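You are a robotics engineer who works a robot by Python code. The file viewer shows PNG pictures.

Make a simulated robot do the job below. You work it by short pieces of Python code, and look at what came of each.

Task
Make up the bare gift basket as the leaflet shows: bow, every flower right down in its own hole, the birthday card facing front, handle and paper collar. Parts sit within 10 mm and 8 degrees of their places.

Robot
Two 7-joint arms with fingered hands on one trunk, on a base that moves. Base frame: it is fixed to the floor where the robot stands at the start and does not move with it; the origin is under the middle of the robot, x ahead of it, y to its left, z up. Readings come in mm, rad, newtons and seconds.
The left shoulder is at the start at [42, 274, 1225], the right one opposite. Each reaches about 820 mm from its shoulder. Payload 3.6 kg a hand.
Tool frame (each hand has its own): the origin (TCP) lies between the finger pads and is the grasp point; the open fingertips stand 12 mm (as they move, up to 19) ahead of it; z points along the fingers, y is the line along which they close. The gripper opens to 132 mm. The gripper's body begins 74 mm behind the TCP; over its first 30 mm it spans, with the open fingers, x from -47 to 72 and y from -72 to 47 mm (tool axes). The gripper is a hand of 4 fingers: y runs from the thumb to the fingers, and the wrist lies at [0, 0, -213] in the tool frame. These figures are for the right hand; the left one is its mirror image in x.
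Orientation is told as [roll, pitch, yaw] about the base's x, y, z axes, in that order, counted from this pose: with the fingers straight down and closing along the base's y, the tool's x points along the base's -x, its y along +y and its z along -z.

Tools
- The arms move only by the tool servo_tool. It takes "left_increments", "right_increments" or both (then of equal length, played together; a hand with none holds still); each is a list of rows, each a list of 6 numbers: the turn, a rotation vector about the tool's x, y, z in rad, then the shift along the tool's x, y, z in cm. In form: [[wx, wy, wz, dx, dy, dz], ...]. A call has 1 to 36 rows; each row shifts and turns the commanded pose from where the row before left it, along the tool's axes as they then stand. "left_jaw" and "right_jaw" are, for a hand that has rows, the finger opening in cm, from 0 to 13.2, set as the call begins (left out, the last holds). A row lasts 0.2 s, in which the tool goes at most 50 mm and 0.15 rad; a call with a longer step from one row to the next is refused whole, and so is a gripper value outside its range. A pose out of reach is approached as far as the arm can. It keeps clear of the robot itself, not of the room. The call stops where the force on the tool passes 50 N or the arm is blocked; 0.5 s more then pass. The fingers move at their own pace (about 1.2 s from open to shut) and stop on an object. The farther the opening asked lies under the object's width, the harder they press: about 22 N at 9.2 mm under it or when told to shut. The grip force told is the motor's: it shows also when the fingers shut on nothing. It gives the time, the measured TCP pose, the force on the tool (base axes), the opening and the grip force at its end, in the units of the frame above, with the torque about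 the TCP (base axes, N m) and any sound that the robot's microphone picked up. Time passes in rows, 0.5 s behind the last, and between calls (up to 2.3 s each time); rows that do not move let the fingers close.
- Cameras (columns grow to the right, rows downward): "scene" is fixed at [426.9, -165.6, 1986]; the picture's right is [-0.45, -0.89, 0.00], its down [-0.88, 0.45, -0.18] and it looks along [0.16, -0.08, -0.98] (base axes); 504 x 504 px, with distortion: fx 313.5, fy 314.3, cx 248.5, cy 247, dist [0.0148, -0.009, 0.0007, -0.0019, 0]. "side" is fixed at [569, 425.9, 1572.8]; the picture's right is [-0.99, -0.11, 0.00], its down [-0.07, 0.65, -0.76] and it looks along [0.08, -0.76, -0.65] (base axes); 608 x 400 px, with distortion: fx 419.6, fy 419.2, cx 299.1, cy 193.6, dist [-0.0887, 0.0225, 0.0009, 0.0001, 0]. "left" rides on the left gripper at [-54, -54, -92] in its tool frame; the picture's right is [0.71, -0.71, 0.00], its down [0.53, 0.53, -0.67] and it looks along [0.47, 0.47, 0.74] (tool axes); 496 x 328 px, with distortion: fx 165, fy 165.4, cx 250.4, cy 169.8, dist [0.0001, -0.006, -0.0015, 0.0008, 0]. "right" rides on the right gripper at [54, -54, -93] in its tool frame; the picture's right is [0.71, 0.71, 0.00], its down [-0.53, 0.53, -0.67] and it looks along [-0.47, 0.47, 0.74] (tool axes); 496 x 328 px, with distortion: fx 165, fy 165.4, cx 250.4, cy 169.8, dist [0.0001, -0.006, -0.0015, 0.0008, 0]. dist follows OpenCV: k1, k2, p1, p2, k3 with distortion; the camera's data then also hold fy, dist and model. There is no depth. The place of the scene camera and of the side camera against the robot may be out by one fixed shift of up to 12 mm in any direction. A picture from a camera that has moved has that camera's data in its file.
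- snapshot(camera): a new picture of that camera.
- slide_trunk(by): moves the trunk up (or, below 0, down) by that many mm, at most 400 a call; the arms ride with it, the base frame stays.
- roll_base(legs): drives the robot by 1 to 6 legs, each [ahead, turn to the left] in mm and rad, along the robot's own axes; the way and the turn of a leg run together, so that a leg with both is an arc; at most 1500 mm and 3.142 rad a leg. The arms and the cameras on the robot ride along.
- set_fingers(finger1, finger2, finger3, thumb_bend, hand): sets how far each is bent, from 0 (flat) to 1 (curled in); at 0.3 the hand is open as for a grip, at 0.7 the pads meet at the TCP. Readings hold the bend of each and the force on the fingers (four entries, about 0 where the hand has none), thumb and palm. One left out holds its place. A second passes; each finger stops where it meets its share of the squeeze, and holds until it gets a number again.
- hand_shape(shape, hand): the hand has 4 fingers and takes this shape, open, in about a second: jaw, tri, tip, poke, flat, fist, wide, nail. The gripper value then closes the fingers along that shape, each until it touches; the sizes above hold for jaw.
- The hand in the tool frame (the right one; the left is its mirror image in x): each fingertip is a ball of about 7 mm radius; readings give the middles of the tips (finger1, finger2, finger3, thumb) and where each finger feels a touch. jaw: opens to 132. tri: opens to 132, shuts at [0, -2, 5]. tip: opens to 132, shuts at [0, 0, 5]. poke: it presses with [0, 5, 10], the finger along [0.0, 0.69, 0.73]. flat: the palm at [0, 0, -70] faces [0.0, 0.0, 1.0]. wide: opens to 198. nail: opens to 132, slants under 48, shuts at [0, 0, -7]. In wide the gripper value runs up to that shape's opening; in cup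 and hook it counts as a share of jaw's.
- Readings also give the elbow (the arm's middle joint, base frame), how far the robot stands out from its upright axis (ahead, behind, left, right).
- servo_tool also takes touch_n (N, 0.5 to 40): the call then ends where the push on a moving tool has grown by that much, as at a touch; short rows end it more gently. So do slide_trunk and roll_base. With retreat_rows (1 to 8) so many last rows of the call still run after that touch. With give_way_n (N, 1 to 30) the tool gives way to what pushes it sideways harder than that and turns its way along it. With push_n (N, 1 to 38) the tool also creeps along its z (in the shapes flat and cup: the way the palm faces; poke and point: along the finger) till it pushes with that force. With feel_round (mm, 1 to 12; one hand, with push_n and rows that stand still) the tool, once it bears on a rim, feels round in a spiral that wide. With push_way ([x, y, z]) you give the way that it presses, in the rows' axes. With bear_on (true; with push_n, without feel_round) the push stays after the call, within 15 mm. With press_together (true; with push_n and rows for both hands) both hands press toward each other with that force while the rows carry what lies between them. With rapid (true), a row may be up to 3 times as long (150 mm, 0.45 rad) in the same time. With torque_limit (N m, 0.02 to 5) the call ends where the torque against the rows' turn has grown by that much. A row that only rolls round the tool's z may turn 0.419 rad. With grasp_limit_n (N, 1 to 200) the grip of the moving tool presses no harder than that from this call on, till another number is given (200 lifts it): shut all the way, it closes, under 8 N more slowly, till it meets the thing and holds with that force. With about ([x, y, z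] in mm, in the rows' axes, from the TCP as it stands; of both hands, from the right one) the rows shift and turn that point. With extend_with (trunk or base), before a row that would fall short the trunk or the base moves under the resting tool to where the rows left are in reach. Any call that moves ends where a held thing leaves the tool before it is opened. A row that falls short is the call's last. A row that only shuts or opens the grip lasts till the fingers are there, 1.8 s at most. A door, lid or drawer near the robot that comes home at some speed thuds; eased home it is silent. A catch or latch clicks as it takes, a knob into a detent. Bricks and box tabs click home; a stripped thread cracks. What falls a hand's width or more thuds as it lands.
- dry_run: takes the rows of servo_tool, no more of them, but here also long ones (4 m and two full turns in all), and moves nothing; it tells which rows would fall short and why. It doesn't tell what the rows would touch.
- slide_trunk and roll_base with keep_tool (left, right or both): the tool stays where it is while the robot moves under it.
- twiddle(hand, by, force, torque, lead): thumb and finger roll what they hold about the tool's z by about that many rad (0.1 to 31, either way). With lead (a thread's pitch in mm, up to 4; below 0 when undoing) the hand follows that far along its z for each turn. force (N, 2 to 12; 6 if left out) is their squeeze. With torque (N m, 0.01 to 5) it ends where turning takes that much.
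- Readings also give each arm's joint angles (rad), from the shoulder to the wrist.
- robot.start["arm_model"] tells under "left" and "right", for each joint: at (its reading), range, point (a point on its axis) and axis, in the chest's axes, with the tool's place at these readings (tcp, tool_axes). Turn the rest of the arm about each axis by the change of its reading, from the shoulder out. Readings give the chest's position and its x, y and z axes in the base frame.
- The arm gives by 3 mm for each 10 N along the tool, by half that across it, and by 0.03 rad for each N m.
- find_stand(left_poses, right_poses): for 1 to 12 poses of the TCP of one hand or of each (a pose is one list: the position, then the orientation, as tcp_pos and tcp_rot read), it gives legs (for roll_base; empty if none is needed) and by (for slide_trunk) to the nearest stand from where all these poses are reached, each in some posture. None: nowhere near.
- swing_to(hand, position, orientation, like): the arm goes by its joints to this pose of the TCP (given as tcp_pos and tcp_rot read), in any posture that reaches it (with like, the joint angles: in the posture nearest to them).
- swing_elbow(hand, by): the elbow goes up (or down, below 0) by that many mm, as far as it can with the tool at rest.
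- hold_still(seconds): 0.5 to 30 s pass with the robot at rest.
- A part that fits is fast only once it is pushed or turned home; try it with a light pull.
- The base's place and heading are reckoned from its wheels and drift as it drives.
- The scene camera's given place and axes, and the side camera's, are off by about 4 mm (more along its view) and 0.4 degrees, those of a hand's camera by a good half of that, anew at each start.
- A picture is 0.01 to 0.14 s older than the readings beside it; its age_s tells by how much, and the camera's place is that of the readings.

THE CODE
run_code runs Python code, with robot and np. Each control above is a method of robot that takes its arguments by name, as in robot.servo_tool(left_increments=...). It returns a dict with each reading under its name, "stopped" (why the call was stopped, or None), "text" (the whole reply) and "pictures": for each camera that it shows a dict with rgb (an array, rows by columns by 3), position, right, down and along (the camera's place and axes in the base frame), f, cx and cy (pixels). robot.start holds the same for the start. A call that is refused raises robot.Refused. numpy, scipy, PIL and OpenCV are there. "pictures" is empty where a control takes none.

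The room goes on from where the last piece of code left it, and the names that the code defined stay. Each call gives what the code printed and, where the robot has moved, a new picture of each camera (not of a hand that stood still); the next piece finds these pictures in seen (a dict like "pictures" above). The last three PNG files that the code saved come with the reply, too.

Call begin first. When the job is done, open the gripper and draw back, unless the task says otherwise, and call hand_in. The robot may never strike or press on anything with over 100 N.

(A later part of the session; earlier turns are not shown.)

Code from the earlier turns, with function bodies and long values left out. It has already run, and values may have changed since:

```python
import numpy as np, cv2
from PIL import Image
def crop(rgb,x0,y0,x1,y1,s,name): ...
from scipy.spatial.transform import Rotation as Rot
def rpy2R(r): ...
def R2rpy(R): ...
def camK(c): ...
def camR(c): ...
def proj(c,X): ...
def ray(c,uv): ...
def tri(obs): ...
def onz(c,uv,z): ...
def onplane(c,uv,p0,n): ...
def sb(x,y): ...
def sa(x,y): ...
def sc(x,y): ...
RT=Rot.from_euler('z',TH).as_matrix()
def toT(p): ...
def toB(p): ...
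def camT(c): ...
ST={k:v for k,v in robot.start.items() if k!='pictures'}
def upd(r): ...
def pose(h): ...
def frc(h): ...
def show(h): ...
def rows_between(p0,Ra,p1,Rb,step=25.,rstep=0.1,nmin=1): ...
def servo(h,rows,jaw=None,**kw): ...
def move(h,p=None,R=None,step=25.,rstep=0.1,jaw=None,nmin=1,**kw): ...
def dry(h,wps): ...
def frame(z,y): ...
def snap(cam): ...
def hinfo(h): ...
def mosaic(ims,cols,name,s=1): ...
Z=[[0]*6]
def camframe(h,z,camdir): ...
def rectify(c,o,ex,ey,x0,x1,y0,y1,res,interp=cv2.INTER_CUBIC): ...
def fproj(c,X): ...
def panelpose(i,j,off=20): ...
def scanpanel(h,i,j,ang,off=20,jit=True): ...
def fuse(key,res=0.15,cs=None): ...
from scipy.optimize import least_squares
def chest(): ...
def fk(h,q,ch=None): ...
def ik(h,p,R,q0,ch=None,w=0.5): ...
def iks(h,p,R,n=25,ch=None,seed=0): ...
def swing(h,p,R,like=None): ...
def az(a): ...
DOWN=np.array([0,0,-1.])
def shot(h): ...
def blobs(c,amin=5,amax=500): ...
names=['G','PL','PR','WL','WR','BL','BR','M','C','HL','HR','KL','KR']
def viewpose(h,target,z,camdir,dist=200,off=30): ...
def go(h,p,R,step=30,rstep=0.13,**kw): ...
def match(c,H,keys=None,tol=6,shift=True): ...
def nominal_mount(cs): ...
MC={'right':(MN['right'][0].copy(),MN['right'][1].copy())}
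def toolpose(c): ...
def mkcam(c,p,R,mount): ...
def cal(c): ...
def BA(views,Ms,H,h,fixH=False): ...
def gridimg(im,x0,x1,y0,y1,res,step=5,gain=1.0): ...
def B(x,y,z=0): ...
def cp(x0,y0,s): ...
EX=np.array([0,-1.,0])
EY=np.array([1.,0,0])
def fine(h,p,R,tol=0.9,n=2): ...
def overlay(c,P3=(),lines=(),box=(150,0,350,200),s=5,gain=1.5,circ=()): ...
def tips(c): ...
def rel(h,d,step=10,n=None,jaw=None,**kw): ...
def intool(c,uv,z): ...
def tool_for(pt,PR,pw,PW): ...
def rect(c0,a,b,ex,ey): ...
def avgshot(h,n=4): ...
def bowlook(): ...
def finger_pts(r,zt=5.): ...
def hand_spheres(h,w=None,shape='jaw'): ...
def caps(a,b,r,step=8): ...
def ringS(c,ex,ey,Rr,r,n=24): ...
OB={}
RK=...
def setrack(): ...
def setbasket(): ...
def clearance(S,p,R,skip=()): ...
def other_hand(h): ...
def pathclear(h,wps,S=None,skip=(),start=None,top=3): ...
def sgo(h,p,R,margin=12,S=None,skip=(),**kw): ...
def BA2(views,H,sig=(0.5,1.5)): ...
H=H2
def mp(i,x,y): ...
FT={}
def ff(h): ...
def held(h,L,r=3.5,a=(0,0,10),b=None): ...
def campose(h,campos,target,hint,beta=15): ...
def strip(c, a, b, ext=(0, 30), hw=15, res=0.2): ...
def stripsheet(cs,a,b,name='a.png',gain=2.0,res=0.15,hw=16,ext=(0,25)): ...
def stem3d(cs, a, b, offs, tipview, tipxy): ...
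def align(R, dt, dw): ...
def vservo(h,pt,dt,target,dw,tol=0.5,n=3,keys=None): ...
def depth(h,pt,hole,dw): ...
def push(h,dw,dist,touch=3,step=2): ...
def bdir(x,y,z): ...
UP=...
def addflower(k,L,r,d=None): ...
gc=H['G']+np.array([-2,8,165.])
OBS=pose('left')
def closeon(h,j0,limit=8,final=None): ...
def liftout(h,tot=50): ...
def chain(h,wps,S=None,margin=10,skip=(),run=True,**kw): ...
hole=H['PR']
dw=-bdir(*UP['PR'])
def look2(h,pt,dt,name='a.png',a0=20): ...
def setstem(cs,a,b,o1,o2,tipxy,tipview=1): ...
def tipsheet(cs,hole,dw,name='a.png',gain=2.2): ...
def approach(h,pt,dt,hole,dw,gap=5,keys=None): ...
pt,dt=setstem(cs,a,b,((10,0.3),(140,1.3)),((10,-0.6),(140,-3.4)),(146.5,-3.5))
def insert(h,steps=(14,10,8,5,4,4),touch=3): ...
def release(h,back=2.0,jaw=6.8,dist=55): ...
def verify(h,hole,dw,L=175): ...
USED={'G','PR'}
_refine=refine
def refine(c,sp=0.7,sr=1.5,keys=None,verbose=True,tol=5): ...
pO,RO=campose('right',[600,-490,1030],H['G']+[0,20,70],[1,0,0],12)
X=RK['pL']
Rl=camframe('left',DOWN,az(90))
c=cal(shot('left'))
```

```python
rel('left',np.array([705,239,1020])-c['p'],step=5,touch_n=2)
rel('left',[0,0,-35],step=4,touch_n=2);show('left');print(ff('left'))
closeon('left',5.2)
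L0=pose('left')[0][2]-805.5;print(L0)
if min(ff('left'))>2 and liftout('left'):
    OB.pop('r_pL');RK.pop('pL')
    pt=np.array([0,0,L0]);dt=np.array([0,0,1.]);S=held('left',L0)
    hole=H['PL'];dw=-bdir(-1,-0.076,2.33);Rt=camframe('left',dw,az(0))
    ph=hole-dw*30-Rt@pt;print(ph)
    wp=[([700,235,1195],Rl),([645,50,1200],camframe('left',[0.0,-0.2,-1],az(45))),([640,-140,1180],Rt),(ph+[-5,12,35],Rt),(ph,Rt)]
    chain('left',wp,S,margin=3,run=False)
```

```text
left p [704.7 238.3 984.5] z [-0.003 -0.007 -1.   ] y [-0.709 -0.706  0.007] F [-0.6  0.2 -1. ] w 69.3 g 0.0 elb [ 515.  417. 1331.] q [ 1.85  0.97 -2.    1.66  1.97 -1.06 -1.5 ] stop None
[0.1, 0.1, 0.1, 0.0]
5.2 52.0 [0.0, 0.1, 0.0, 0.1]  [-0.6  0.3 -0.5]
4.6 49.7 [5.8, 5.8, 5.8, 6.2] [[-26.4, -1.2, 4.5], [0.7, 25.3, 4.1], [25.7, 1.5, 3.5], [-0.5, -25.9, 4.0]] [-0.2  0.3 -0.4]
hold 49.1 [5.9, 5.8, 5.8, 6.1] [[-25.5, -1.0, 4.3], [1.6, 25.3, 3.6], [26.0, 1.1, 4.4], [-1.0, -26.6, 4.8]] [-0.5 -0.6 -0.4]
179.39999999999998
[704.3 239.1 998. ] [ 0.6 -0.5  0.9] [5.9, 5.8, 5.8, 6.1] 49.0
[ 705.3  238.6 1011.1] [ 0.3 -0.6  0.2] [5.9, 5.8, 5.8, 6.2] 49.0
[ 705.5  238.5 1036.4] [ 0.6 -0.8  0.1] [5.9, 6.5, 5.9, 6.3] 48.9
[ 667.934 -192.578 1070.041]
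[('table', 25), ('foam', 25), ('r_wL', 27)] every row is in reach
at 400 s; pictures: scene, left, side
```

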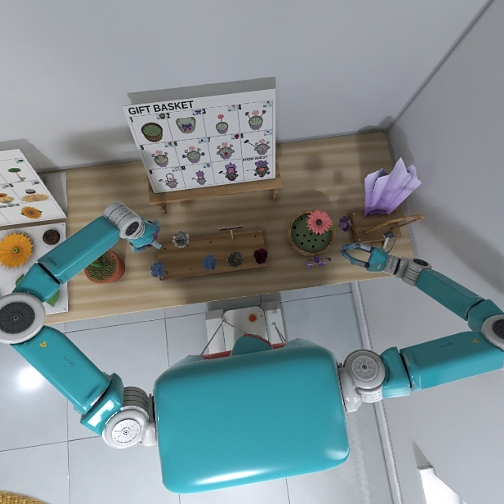

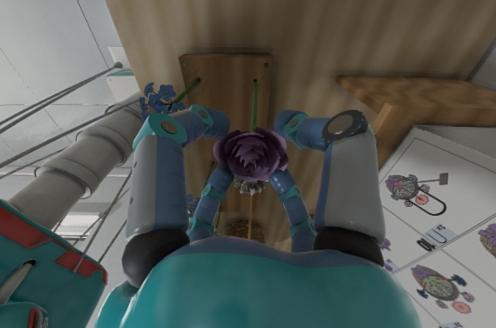

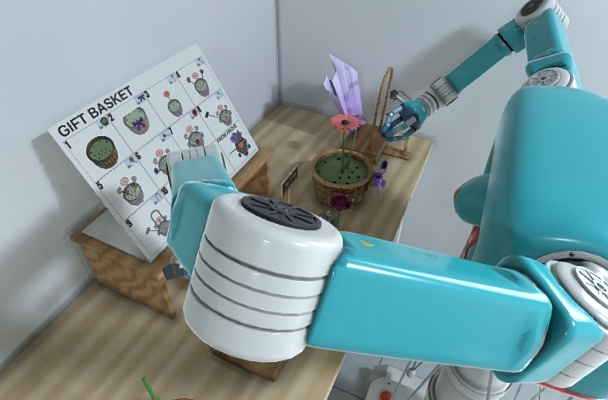

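```python
pend=hole+dw*39-Rt@pt
print('end',pathclear('left',[(pend,Rt)],hand_spheres('left',68),start=(ph,Rt)),dry('left',wp+[(pend,Rt)])['text'].split('\n')[0][:200])
if chain('left',wp,S,margin=3):
    show('left');cs,a,b=look2('left',pt,dt)
```

```text
end [('f_G', 10), ('r_m', 62), ('r_card', 85)] left hand would fall short: row 14 (row 14: the arm would meet the robot's body; short by 34.0 mm and 0.0 rad; no clear posture reaches the last pose from here; it does with the base 100.0 mm ahead an
[('table', 25), ('foam', 25), ('r_wL', 27)] every row is in reach
left p [ 667.3 -192.1 1069.8] z [ 0.021 -0.393 -0.919] y [-0.708  0.643 -0.291] F [-0.6 -0.3  0.1] w 48.4 g 7.9 elb [ 543.  155. 1290.] q [ 1.9   0.1  -1.51  0.99  2.06 -1.07 -2.72] stop None
refine ['PL', 'WL', 'WR', 'BL', 'BR', 'M', 'C', 'HR', 'KR'] [-0.   0.7 -0.3  0.8  0.4 -0.1] rms px 0.07
refine ['PL', 'WL', 'WR', 'BL', 'BR', 'M', 'C'] [ 0.6  0.1 -0.3 -0.5  0.1  0.9] rms px 0.08
at 410 s; pictures: scene, left, side, a.png
```

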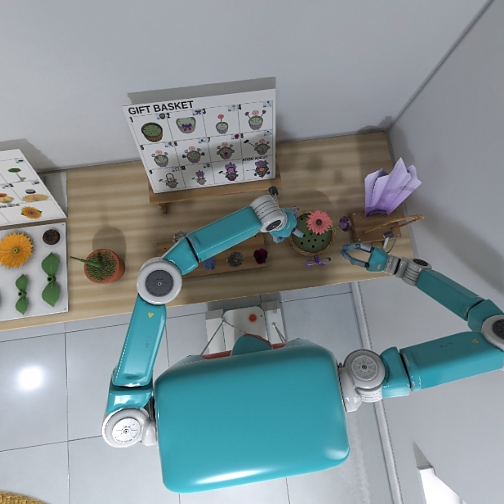

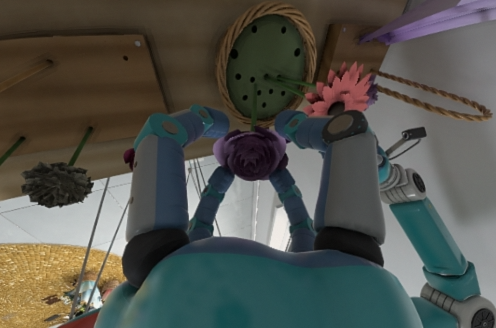

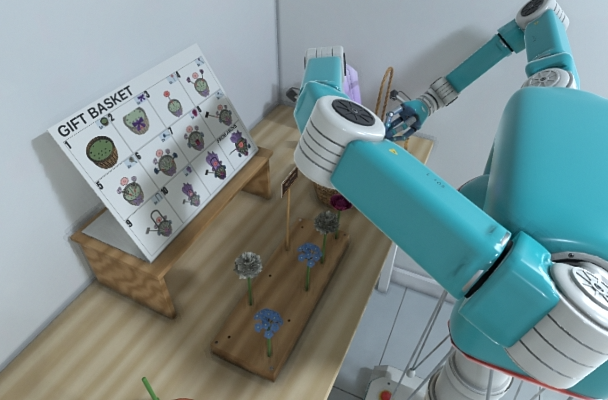

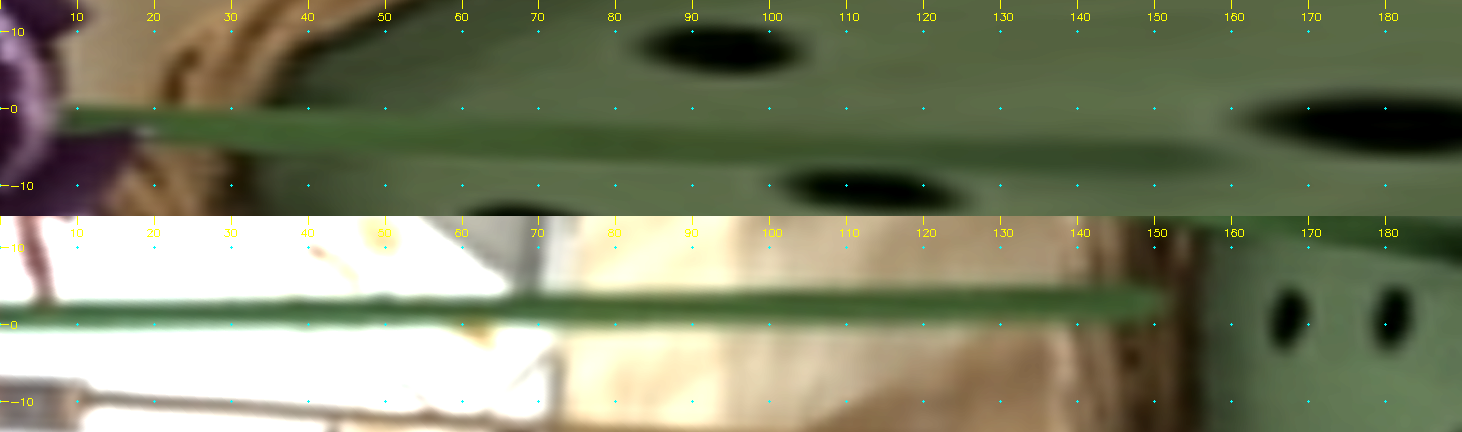

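```python
pt,dt=setstem(cs,a,b,((10,-1.7),(140,-6.3)),((10,1.2),(140,2.9)),(151,3.0))
OFF=np.zeros(3)
def toTp(p): return RT.T@np.array(p,float)+OFF
def toB(p): return RT@(np.array(p,float)-OFF)
def pose(h): return toTp(ST[h+'_tcp_pos']), RT.T@rpy2R(ST[h+'_tcp_rot'])
def chest(): return toTp(ST['chest position']), RT.T@np.array(ST['chest axes']).T
def camT(c):
    d=dict(c)
    for k in ('right','down','along'): d[k]=toT(c[k])
    d['position']=toTp(c['position']);d['rgb']=np.array(c['rgb']); return d
def rereg(hs=('left','right'),keys=None):
    global RT,OFF
    keys=[k for k in names if k not in USED] if keys is None else keys
    views=[cal(shot(h)) for h in hs];Ms=[match(c,H,keys,tol=5) for c in views];print([list(m) for m in Ms])
    G=H['G']
    def mk(c,x,e):
        Q=Rot.from_euler('z',x[2]*1e-3).as_matrix()
        return mkcam(c,G+Q@(c['p']-G)+[x[0],x[1],0]+e[:3],Rot.from_rotvec(e[3:]*1e-3).as_matrix()@Q@c['R'],MC[c['h']])
    def f(x):
        res=[x[:2]/15,[x[2]/15]]
        for i,(c,m) in enumerate(zip(views,Ms)):
            e=x[3+6*i:9+6*i];res+=[e[:3]/0.6,e[3:]/1.5]
            if m: res.append(((fproj(mk(c,x,e),np.array([H[k] for k in m]))-np.array([m[k][:2] for k in m]))/0.15).ravel())
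        return np.concatenate(res)
    s=least_squares(f,np.zeros(3+6*len(views)),loss='soft_l1');x=s.x;print('shift mm,mrad',x[:3].round(1),'rest',x[3:].round(1),'cost',round(s.cost,1))
    Q=Rot.from_euler('z',x[2]*1e-3).as_matrix()
    OFF=G+Q@(OFF-G)+[x[0],x[1],0];RT=RT@Q.T
r=upd(robot.roll_base(legs=[[0,-0.2]],keep_tool='both'));print(r['stopped'],ST['robot x, y, heading'],ST['stands out'])
show('left');show('right');rereg()
Rt=align(pose('left')[1],dt,dw);pend=hole+dw*41-Rt@pt
print(dry('left',[(pend,Rt)])['text'].split('\n')[0][:300])
```

```text
pt [  3.901  -5.602 179.765] dt [ 0.023 -0.027  0.999]
None [203.5, -62.5, -0.545] [578.0, 261.0, 343.0, 638.0]
left p [ 665.  -193.  1069.2] z [ 0.012 -0.395 -0.919] y [-0.705  0.648 -0.288] F [-0.3  0.4 -0.7] w 48.9 g 7.9 elb [ 597.  168. 1310.] q [ 1.88  0.36 -1.57  1.29  1.99 -0.98 -2.5 ] stop None
right p [ 579.4 -378.3  985.9] z [ 0.504  0.804 -0.315] y [-0.611  0.074 -0.788] F [ 0.2  0.1 -0.6] w 5.3 g 0.0 elb [ 257. -581. 1245.] q [ 1.21  1.53 -1.83  1.8   0.37  0.74 -1.72] stop None
[['PL', 'WL', 'WR', 'BL', 'BR', 'M', 'C', 'HR', 'KL', 'KR'], ['PL', 'WL', 'WR', 'BL', 'BR', 'M', 'C', 'KL']]
shift mm,mrad [0.9 1.6 3.1] rest [ 0.3  0.4  1.   0.2  0.   0.2 -0.3 -0.4 -0.3 -0.3  1.5 -0.1] cost 8.7
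every row is in reach
at 413 s; pictures: scene, side
```

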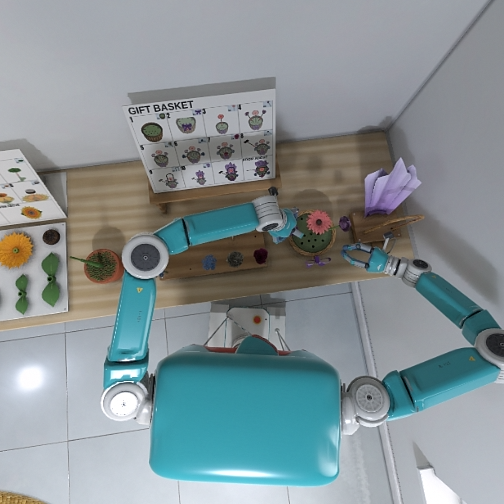

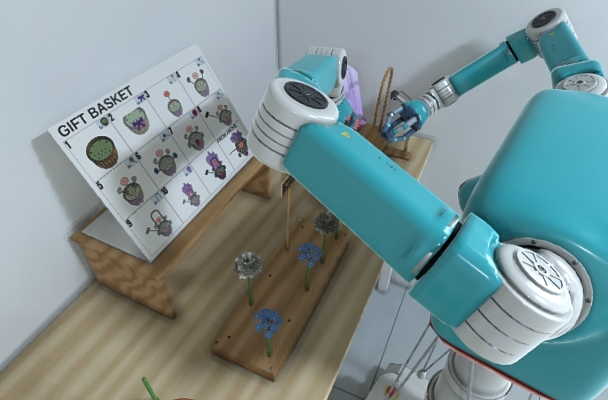

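```python
cs=approach('left',pt,dt,hole,dw)
mosaic([overlay(c,lines=[[H['G'],gc],list(OB['f_G'][-28:-8,:3])],box=(100,0,420,200),s=2.5,gain=1.2) for c in cs],2,'b.png')
```

```text
err [  2.22  -5.57 -25.26] lat 5.15 ang 2.07
 err [ 0.13 -0.68  1.19] lat 1.1 ang 0.11
 err [-0.14  0.67 -0.05] lat 0.65 ang 0.07
 err [-0.26 -0.01  0.03] lat 0.26 ang 0.12
refine ['PL', 'WL', 'WR', 'BL', 'BR', 'M', 'C', 'HR', 'KL', 'KR'] [-0.7  0.6  0.2  0.8  1.   0.1] rms px 0.11
refine ['PL', 'WL', 'WR', 'BL', 'BR', 'M', 'C', 'KL'] [-0.6 -0.1 -0.   0.   1.3 -0.5] rms px 0.46
at 416 s; pictures: scene, left, side, a.png, b.png
```

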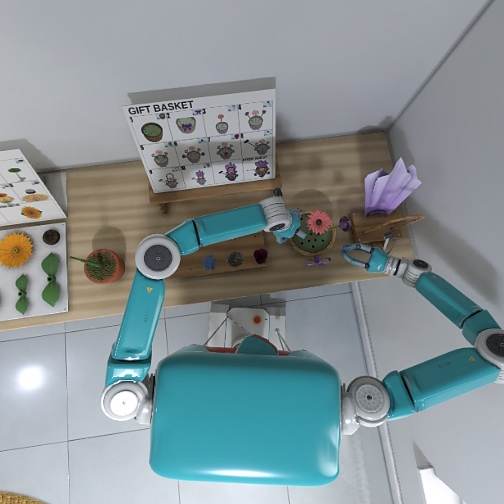

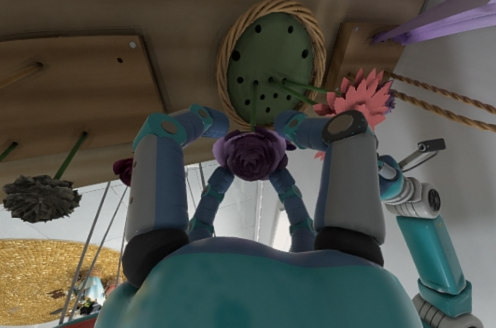

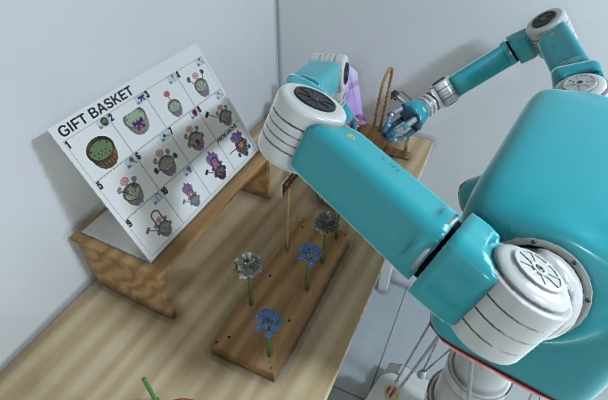

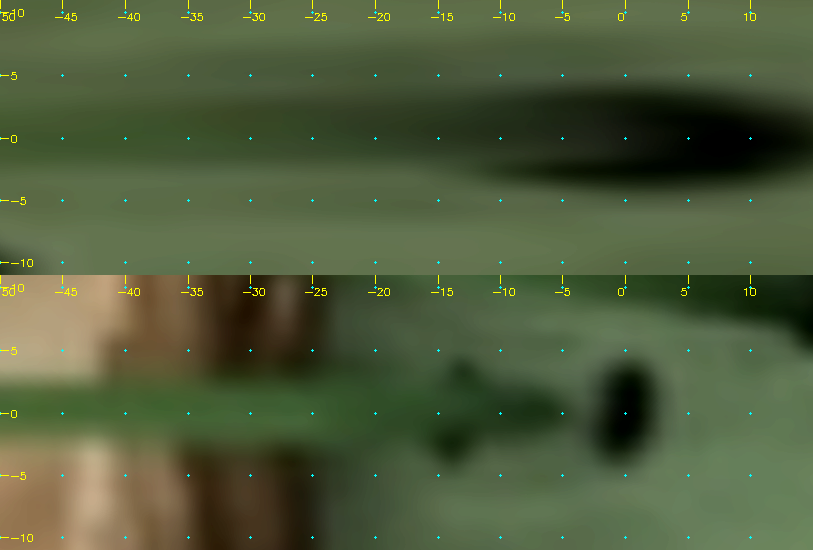

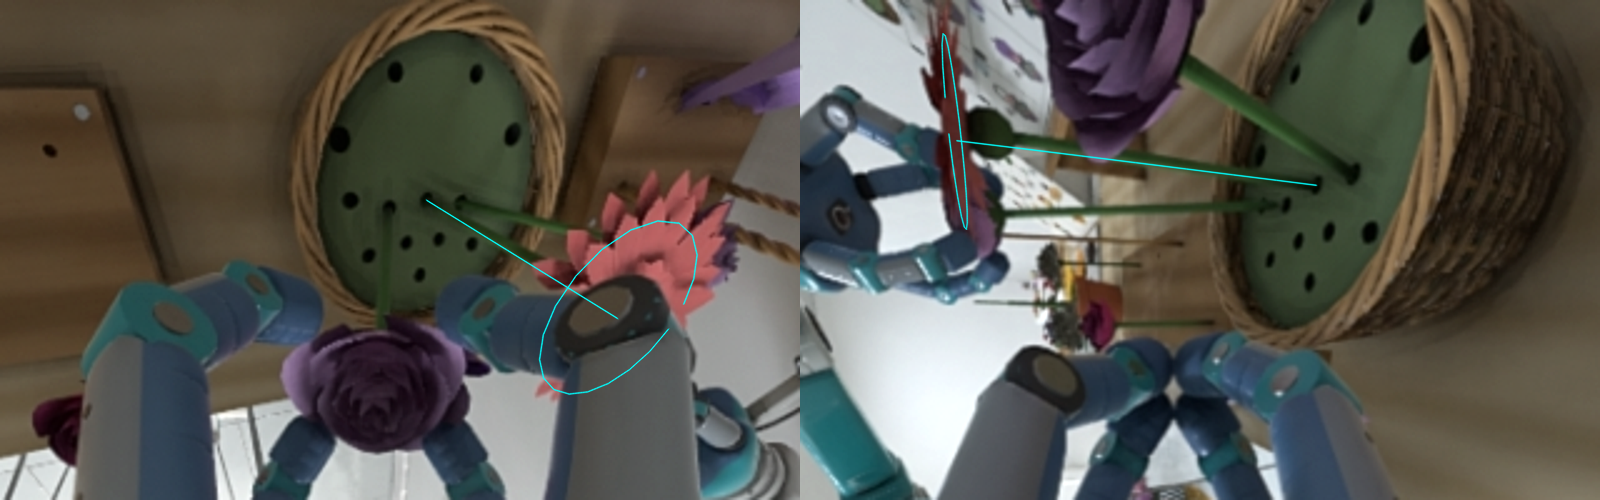

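```python
insert('left',steps=(14,10,8,5,4,3,2))
```

```text
depth,lat [8.4 1.5] Fax -0.9 F [-0.4  0.6 -1.2] ff [5.7, 6.4, 6.7, 6.7] w 48.8  []
depth,lat [19.3  1.1] Fax -0.7 F [ 0.8 -0.6 -0.5] ff [6.2, 6.2, 7.2, 6.3] w 48.5  []
depth,lat [27.2  1.3] Fax 0.5 F [ 0.4 -0.3  0.7] ff [6.5, 6.3, 7.2, 6.4] w 48.5  []
depth,lat [31.1  0.7] Fax 0.0 F [-0.4  0.1  0. ] ff [6.2, 5.8, 6.9, 6.8] w 48.4  []
depth,lat [36.3  2.1] Fax -0.2 F [ 0.7 -0.2 -0.1] ff [6.9, 5.8, 7.0, 6.8] w 48.3  []
depth,lat [39.4  1.5] Fax 2.4 F [-0.5  1.4  2. ] ff [7.1, 6.1, 7.1, 7.2] w 48.7  []
depth,lat [39.4  1.8] Fax 3.7 F [0.1 0.7 3.7] ff [6.9, 5.7, 6.6, 7.4] w 48.6 stopped in row 2 (left hand): the force on the tool changed by as much []
mean F [-0.2   0.97  2.47] axial 2.65 T [-0.02  0.02 -0.03] [[-24.9, -1.9, 4.1], [0.8, 25.6, 3.6], [26.1, 1.3, 4.2], [-1.5, -26.4, 4.9]]
at 427 s; pictures: scene, left, side
```

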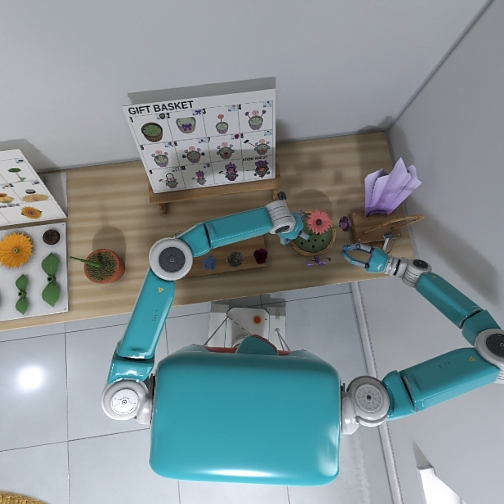

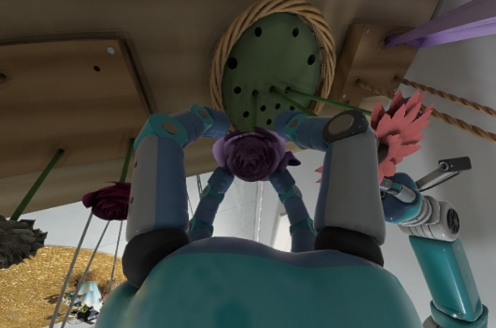

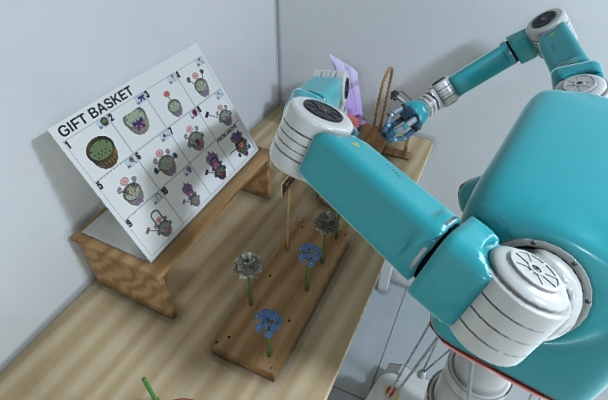

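```python
release('left');USED.add('PL');addflower('PL',137,27,bdir(-1,-0.07,2.13))
cs=verify('left',hole,dw)
for k,L in (('WL',165),('WR',165),('BL',155),('BR',155),('M',152)):
    d=-bdir(*UP[k]);h='left' if k[-1]=='L' else 'right'
    for a_ in (0,30,60,90,120,150,180,210,240,270,300,330):
        R=camframe(h,d,az(a_));pe=H[k]+d*38-R[:,2]*L
        sav=dict(OB)
        if k=='WR':addflower('WL',122,28)
        if k in('BL','BR','M'): addflower('WL',122,28);addflower('WR',122,28)
        if k=='M': addflower('BL',110,27);addflower('BR',110,27)
        cl=clearance(hand_spheres(h,68),pe,R,skip=('other','r_wR','r_bR') if k in('BL','BR','M') else ('other',));OB.clear();OB.update(sav)
        kk=min(cl,key=cl.get);print(k,a_,kk,round(cl[kk]),end=' | ')
    print()
```

```text
open 68.0 [0.1, 0.0, 0.0, 0.0]
[0.0, 0.0, 0.1, 0.1]
left p [ 667.6 -197.  1060. ] z [ 0.018 -0.36  -0.933] y [-0.708  0.654 -0.266] F [-0.1 -0.1  0.4] w 68.0 g 0.2 elb [ 595.  161. 1298.] q [ 1.86  0.31 -1.56  1.22  1.96 -1.03 -2.5 ] stop None
refine ['WR', 'BR', 'C', 'HR', 'KL', 'KR'] [ 0.4 -0.5  0.1  0.  -0.1 -0.1] rms px 0.12
refine ['WL', 'WR', 'BL', 'BR', 'M', 'KL'] [-0.7 -0.3  0.2 -0.3  1.1 -0.6] rms px 0.11
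WL 0 f_G -7 | WL 30 f_G -10 | WL 60 f_PL 6 | WL 90 f_G -4 | WL 120 f_G -13 | WL 150 f_PL 6 | WL 180 f_G -7 | WL 210 f_G -10 | WL 240 f_PL 6 | WL 270 f_G -4 | WL 300 f_G -13 | WL 330 f_PL 6 | 
WR 0 f_G -4 | WR 30 f_WL -3 | WR 60 f_G -3 | WR 90 f_G -1 | WR 120 f_WL -3 | WR 150 f_WL -4 | WR 180 f_G -4 | WR 210 f_WL -3 | WR 240 f_G -3 | WR 270 f_G -1 | WR 300 f_WL -3 | WR 330 f_WL -4 | 
BL 0 f_PL 2 | BL 30 f_WL -4 | BL 60 f_WL -7 | BL 90 f_WL 6 | BL 120 f_PL -4 | BL 150 f_WL -4 | BL 180 f_PL 2 | BL 210 f_WL -4 | BL 240 f_WL -7 | BL 270 f_WL 6 | BL 300 f_PL -4 | BL 330 f_WL -4 | 
BR 0 f_PR 3 | BR 30 f_WR -5 | BR 60 f_PR -4 | BR 90 f_WR 4 | BR 120 f_WR -8 | BR 150 f_PR -4 | BR 180 f_PR 3 | BR 210 f_WR -5 | BR 240 f_PR -4 | BR 270 f_WR 4 | BR 300 f_WR -8 | BR 330 f_PR -4 | 
M 0 f_WR -11 | M 30 f_WR -3 | M 60 f_WL -10 | M 90 f_WR -10 | M 120 f_WR -9 | M 150 f_WL -5 | M 180 f_WR -11 | M 210 f_WR -3 | M 240 f_WL -10 | M 270 f_WR -10 | M 300 f_WR -9 | M 330 f_WL -5 |
at 432 s; pictures: scene, left, side, a.png
```

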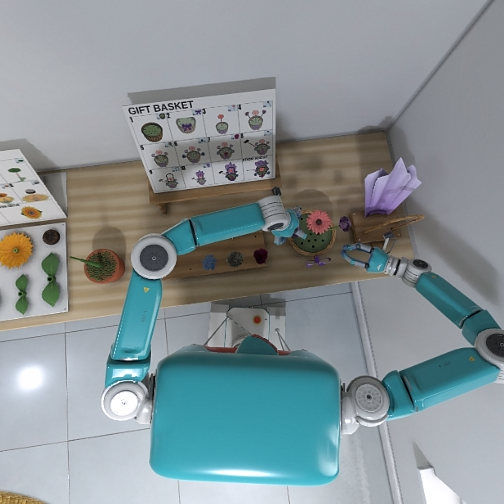

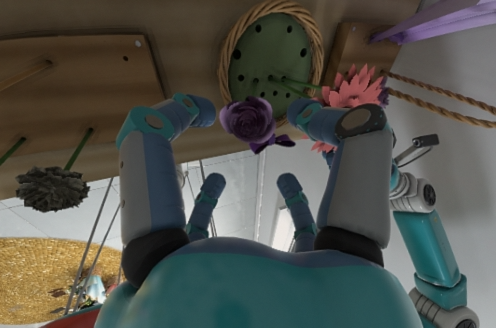

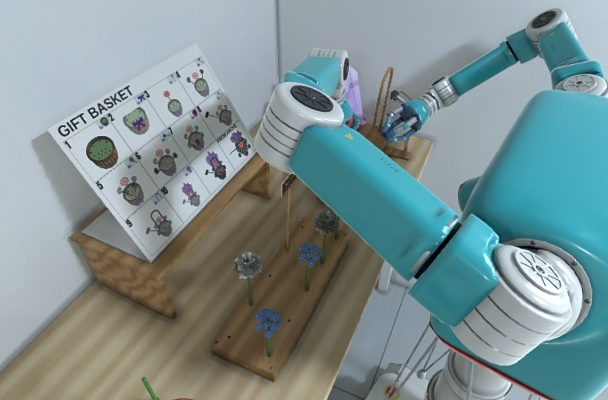

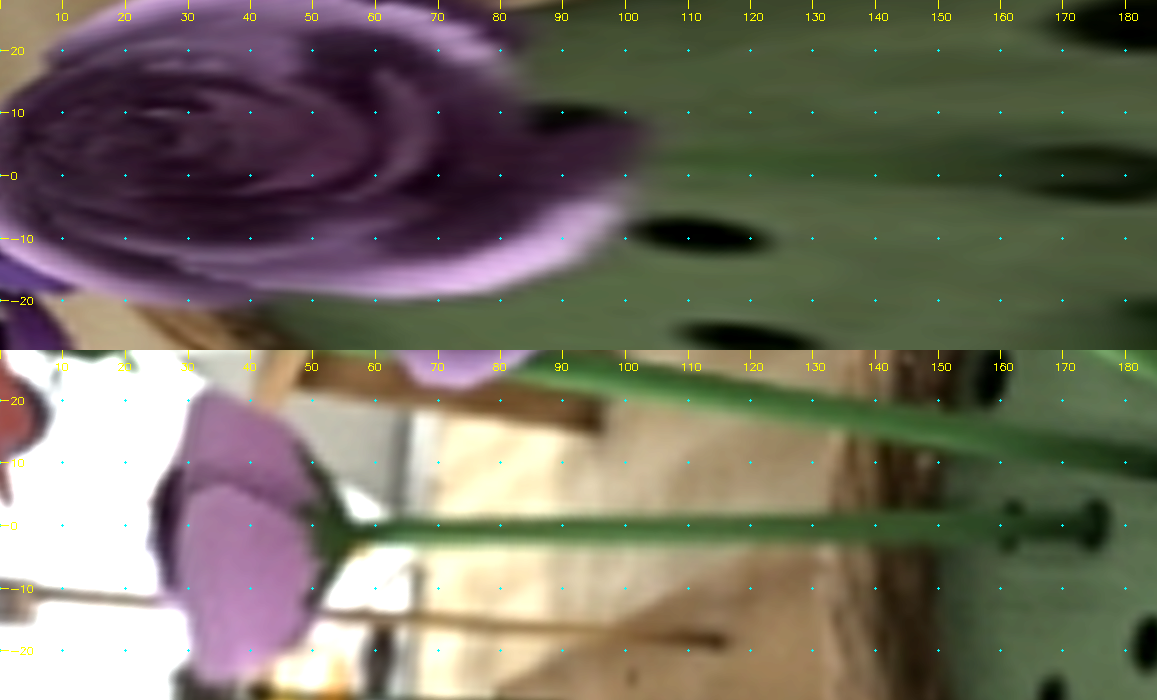

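```python
def cylS(c,d,r,hh,rs=5):
    d=np.array(d,float);e1=np.cross(d,[0.3,0.9,0.1]);e1/=np.linalg.norm(e1);e2=np.cross(d,e1)
    return np.concatenate([ringS(c+d*s,e1,e2,r-rs,rs,20) for s in np.linspace(-hh+rs,hh-rs,4)]+[np.c_[[c],[min(r,hh)]]])
def addflower(k,L,r,d=None,hh=15):
    d=bdir(*UP[k]) if d is None else d
    OB['f_'+k]=np.r_[caps(H[k],H[k]+d*L,3),cylS(H[k]+d*L,d,r,hh)]
addflower('PL',136,25.5,bdir(-1,-0.07,2.13));addflower('PR',136,25.5,bdir(1,-0.07,2.13))
gc=H['G']+np.array([3,6,165.]);OB['f_G']=np.r_[caps(H['G'],gc,3),cylS(gc,[0,0,1],36,5.5),ringS(gc,EX,EY,15,10,8)]
def bestaz(h,k,L,w,azs=range(90,180,10),skip=('other',),d=None):
    d=-bdir(*UP[k]) if d is None else d
    for a_ in azs:
        R=camframe(h,d,az(a_));best={}
        for dep in (38,25,10,-5):
            for kk,v in clearance(hand_spheres(h,w),H[k]+d*dep-R[:,2]*L,R,skip).items():best[kk]=min(v,best.get(kk,999))
        print(a_,[(kk,round(v)) for kk,v in sorted(best.items(),key=lambda kv:kv[1])[:3]])
bestaz('left','WL',169,62)
d=-bdir(*UP['WL']);R=camframe('left',d,az(150))
print(dry('left',[([580,-190,1110],R),(H['WL']-d*30-R[:,2]*169,R),(H['WL']+d*40-R[:,2]*169,R)])['text'].split('\n')[0][:400])
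```

```text
90 [('f_G', 5), ('f_PL', 6), ('bow', 59)]
100 [('f_G', 0), ('f_PL', 9), ('bow', 57)]
110 [('f_G', -4), ('f_PL', 14), ('bow', 55)]
120 [('f_G', -3), ('f_PL', 20), ('bow', 55)]
130 [('f_G', 2), ('f_PL', 23), ('bow', 55)]
140 [('f_G', 8), ('f_PL', 17), ('bow', 57)]
150 [('f_PL', 11), ('f_G', 17), ('bow', 58)]
160 [('f_PL', 7), ('f_G', 19), ('bow', 61)]
170 [('f_PL', 5), ('f_G', 10), ('bow', 61)]
left hand would fall short: row 12, 13 (row 12: the arm would meet the robot's body; short by 17.0 mm and 0.0 rad; no clear posture reaches the last pose from here; it does with the base 100.0 mm ahead and 0.0 to the left and the trunk moved by -300.0; it does with the tool turned by [-0.244, 0.0, -0.07] rad about the base axes; with extend_with the robot looks for a place from which the rows are
at 432 s; pictures: scene, side
```

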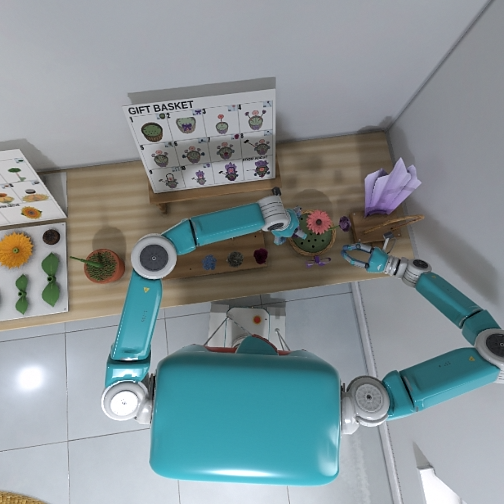

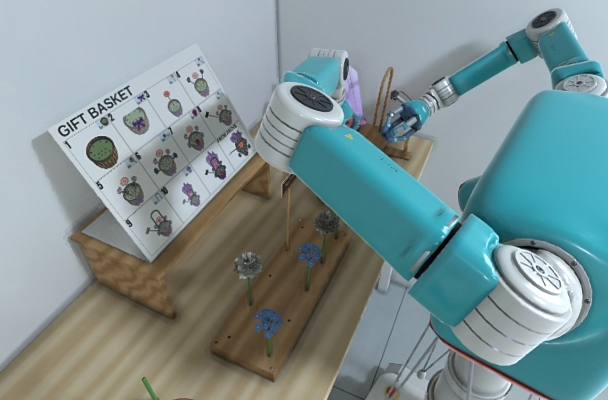

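```python
X=RK['wL'];Rl=camframe('left',DOWN,az(90))
p,R=pose('left')
chain('left',[(p-dw*50,R),([640,-60,1170],camframe('left',[0.05,-0.25,-1],az(45))),([690,120,1150],Rl)])
servo('left',Z*2,7.6)
chain('left',[([X[0],X[1],1025],Rl)],margin=5);show('left')
c=cal(shot('left'));Image.fromarray(overlay(c,P3=[X],lines=[[X,FT['wL']]],circ=tips(c)+[(X,25)],box=(150,40,350,220),s=4)).save('a.png')
```

```text
[('f_G', 42), ('f_PL', 48), ('r_card', 58)] every row is in reach
[('r_wL', 37), ('r_bR', 68), ('r_bL', 70)] every row is in reach
left p [ 705.1  153.4 1023.3] z [-0.    -0.004 -1.   ] y [-0.712 -0.702  0.003] F [0.1 0.1 0.7] w 75.8 g 0.1 elb [ 572.  378. 1367.] q [ 1.99  1.05 -2.04  1.84  2.   -1.07 -1.23] stop None
at 440 s; pictures: scene, left, side, a.png
```

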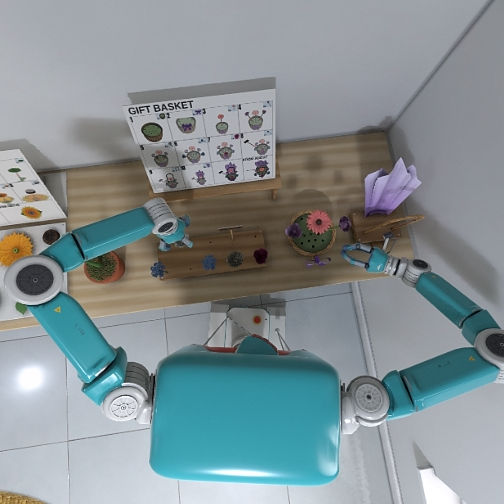

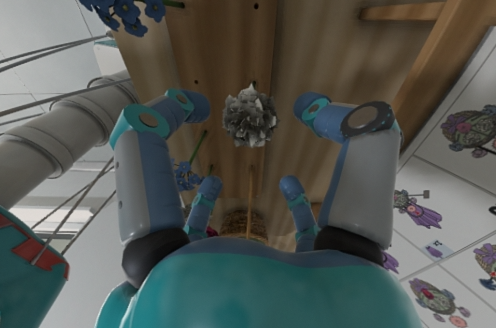

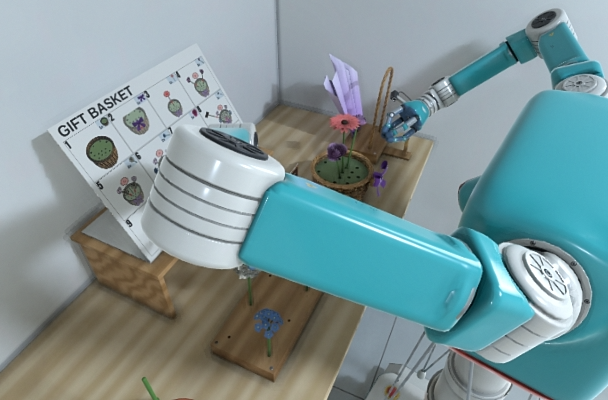

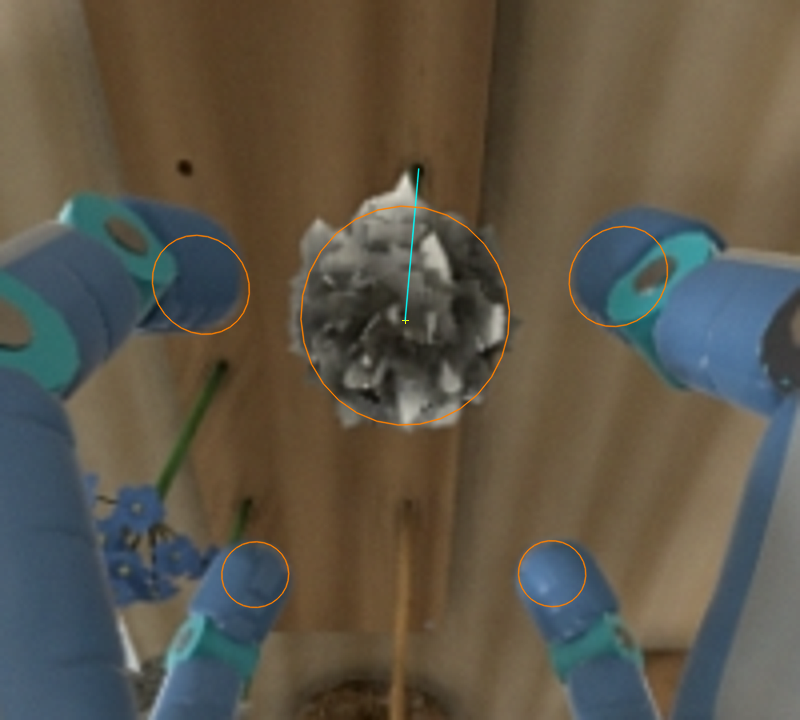

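```python
rel('left',np.array([704.5,154.5,1005])-c['p'],step=5,touch_n=2)
rel('left',[0,0,-33],step=4,touch_n=2);show('left');print(ff('left'))
closeon('left',5.8);hinfo('left')
```

```text
left p [705.3 154.9 970.7] z [ 0.001 -0.004 -1.   ] y [-0.705 -0.709  0.002] F [-0.3  0.1  1. ] w 75.8 g 0.0 elb [ 586.  369. 1339.] q [ 1.9   1.   -2.09  1.84  1.92 -0.96 -1.18] stop None
[0.0, 0.0, 0.0, 0.0]
5.8 57.3 [0.0, 0.0, 0.1, 0.0]  [0.3 0.2 0.1]
5.2 50.7 [0.0, 0.0, 0.0, 0.1]  [ 0.4 -0.8  0.4]
4.6 47.1 [3.5, 3.5, 3.7, 3.7] [[-22.9, -1.9, 3.8], [1.5, 23.7, 4.1], [22.7, 0.6, 3.8], [-0.5, -24.2, 3.9]] [ 0.  -1.3  0.1]
hold 45.9 [5.8, 5.8, 5.8, 5.7] [[-22.6, -0.4, 4.0], [0.8, 22.2, 4.1], [23.2, 0.5, 3.4], [-1.0, -23.7, 3.5]] [0.3 0.9 0.3]
jaw w 45.9 bend [0.58, 0.58, 0.57, 0.56] tips [[-28.4, -0.1, 4.1], [0.2, 27.8, 3.9], [27.9, -0.4, 5.8], [-0.1, -27.4, 4.4]] ff [5.8, 5.8, 5.8, 0.1, 5.7, 0.1]
at 447 s; pictures: scene, left, side
```

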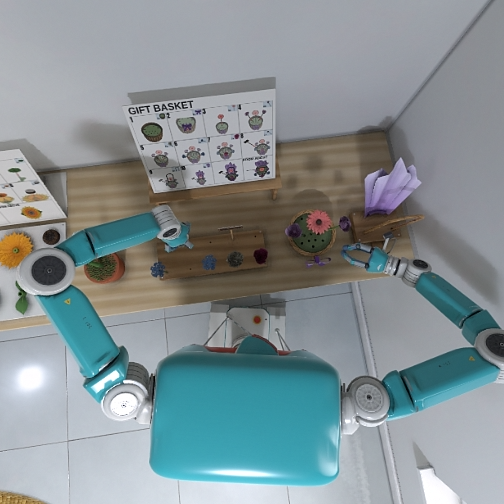

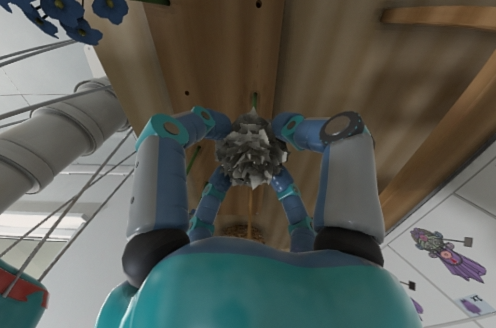

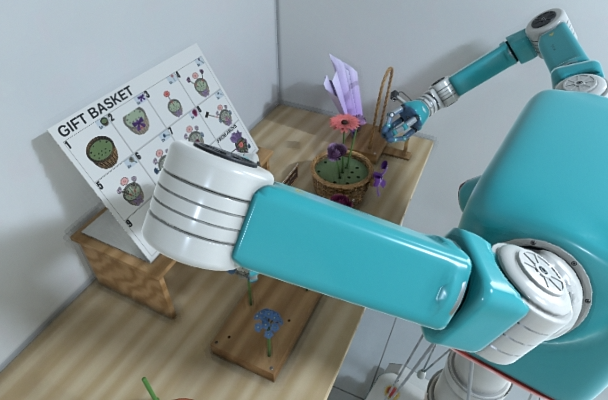

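```python
L0=pose('left')[0][2]-805.5;print(L0)
if min(ff('left'))>2 and liftout('left'):
    OB.pop('r_wL');RK.pop('wL')
    pt=np.array([0,0,L0]);dt=np.array([0,0,1.]);S=held('left',L0)
    hole=H['WL'];dw=-bdir(-23.2,-45.4,113);Rt=camframe('left',dw,az(152))
    ph=hole-dw*30-Rt@pt;print(ph)
    if chain('left',[([700,154,1180],Rl),([600,30,1190],camframe('left',[0.2,-0.1,-1],az(130)))],S):
        r=upd(robot.roll_base(legs=[[0,-0.17]],keep_tool='both'));print(r['stopped'],ST['robot x, y, heading'],ST['stands out'])
        show('right');rereg(('right',))
        wp=[([560,-150,1150],Rt),(ph-dw*45,Rt),(ph,Rt)]
        chain('left',wp+[(hole+dw*41-Rt@pt,Rt)],hand_spheres('left'),run=False);chain('left',wp,S,run=False)
```

```text
165.29999999999995
[705.  154.9 984.1] [-0.2  0.3 -0.2] [5.8, 5.7, 5.8, 5.8] 45.9
[705.2 156.4 998. ] [ 0.1 -0.1  0.4] [5.9, 5.8, 5.8, 5.8] 45.9
[ 705.4  154.8 1022.5] [-0.2 -0.5  0.4] [5.7, 5.8, 5.7, 5.9] 45.9
[ 579.674 -249.597 1055.72 ]
[('table', 25), ('r_wR', 43), ('r_card', 49)] every row is in reach
None [206.4, -54.0, -0.717] [567.0, 260.0, 474.0, 603.0]
right p [ 576.3 -376.   984.4] z [ 0.506  0.803 -0.314] y [-0.611  0.078 -0.788] F [0.6 0.1 0. ] w 5.3 g 0.1 elb [ 237. -557. 1223.] q [ 1.3   1.28 -1.81  1.61  0.27  0.8  -1.58] stop None
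[['WL', 'WR', 'BL', 'BR', 'M', 'KL']]
shift mm,mrad [ 0.3 -0.1  0.6] rest [ 0.  -0.   0.  -0.2  0.8  0. ] cost 2.4
[('f_PL', 10), ('f_G', 20), ('bow', 55)] every row is in reach
[('f_PL', 22), ('foam', 25), ('rim', 28)] every row is in reach
at 458 s; pictures: scene, right, left, side
```

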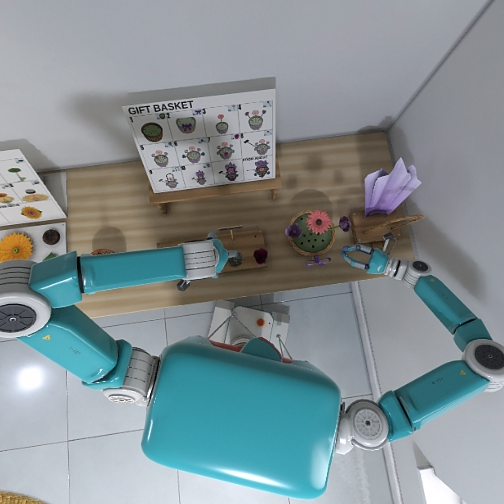

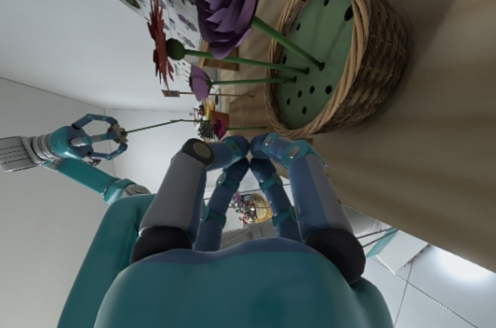

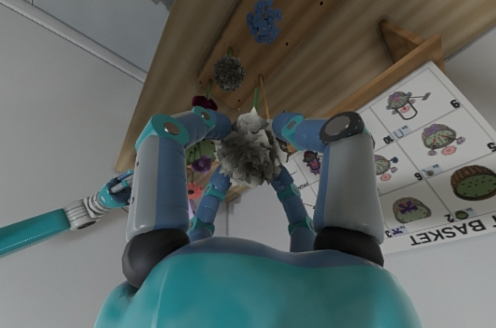

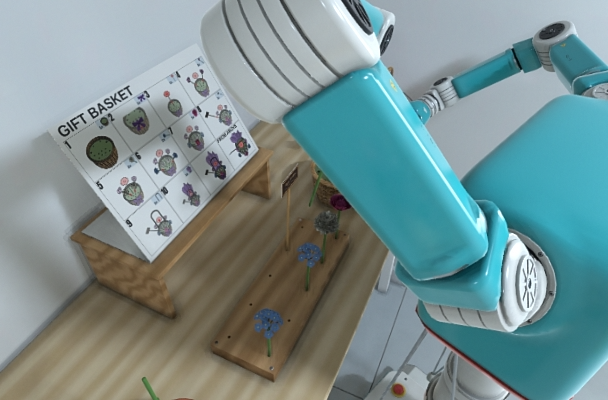

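```python
if chain('left',wp,S):
    show('left');cs,a,b=look2('left',pt,dt)
```

```text
[('f_PL', 22), ('foam', 25), ('rim', 28)] every row is in reach
left p [ 578.9 -249.5 1056.6] z [ 0.361 -0.194 -0.912] y [ 0.238 -0.927  0.291] F [ 0.1 -0.1  0.8] w 45.3 g 7.8 elb [ 565.   62. 1344.] q [ 2.08  0.18 -1.67  1.45  1.64 -1.15  0.81] stop None
refine ['WL', 'WR', 'BL', 'BR', 'M', 'C', 'HL'] [ 0.4  1.3 -0.2  0.5 -0.2  0.3] rms px 0.07
refine ['WL', 'WR', 'BL', 'BR', 'M'] [ 0.3 -0.1 -0.1 -0.1 -0.   0.5] rms px 0.08
at 464 s; pictures: scene, left, side, a.png
```

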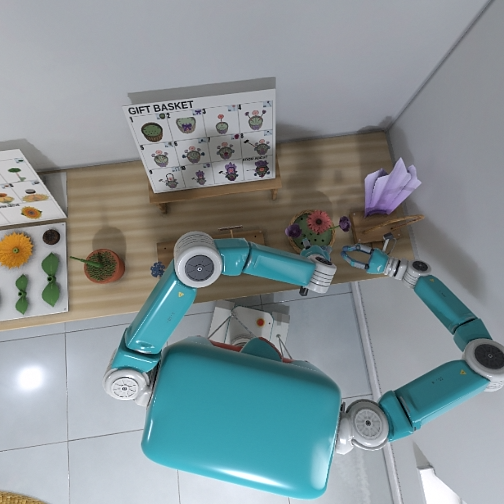

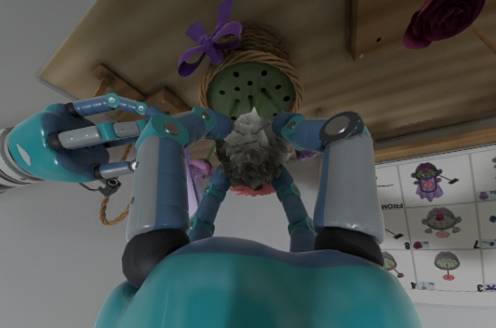

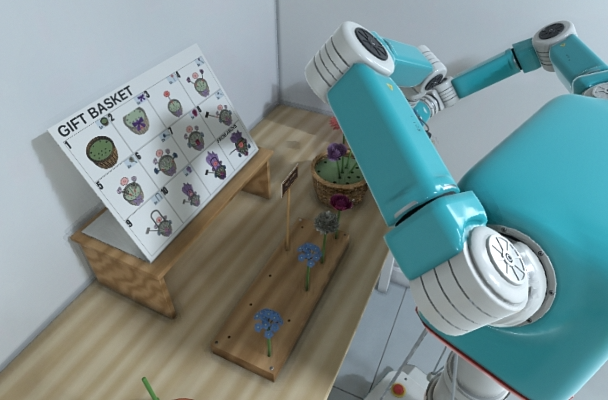

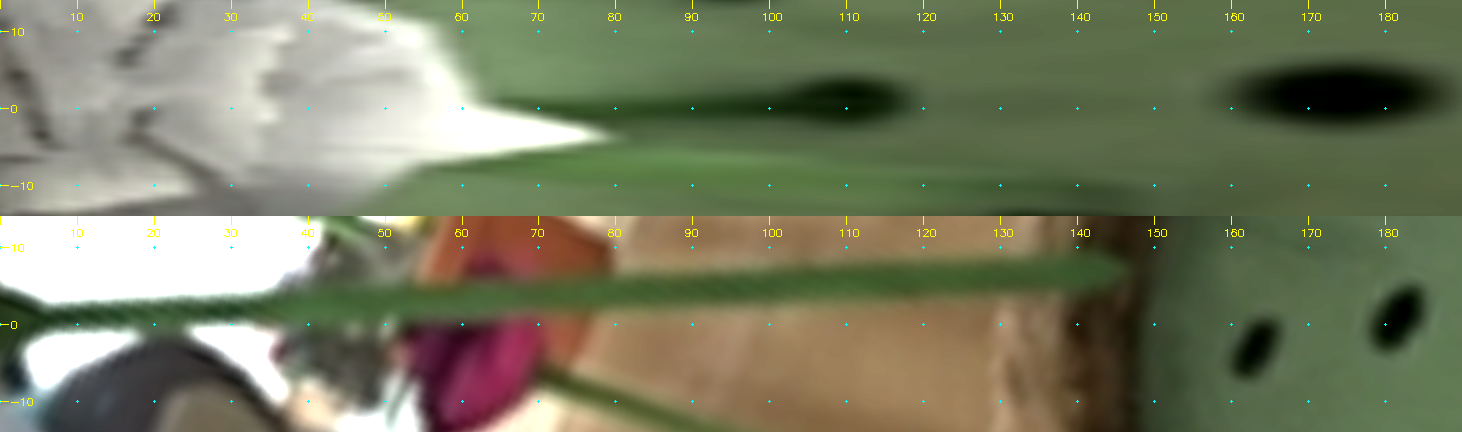

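```python
pt,dt=setstem(cs,a,b,((70,-7),(130,-11)),((5,0.7),(140,7.0)),(147.5,7.2))
vservo('left',pt,dt,hole-dw*18,dw,tol=1.0,n=2)
cs,a,b=look2('left',pt,dt)
```

```text
pt [ 10.372  -6.942 166.477] dt [ 0.06  -0.032  0.998]
 err [ -3.11 -14.05 -10.66] lat 13.85 ang 4.11
 err [ 0.89 -0.42  0.23] lat 0.99 ang 0.48
refine ['WL', 'WR', 'BL', 'BR', 'M', 'C', 'HL'] [ 0.6  0.8  0.4  0.4 -0.7  0.5] rms px 0.35
refine ['WL', 'WR', 'BL', 'BR', 'M'] [ 0.1  0.  -0.2 -0.3  0.1  0.5] rms px 0.1
at 464 s; pictures: scene, left, side, a.png
```

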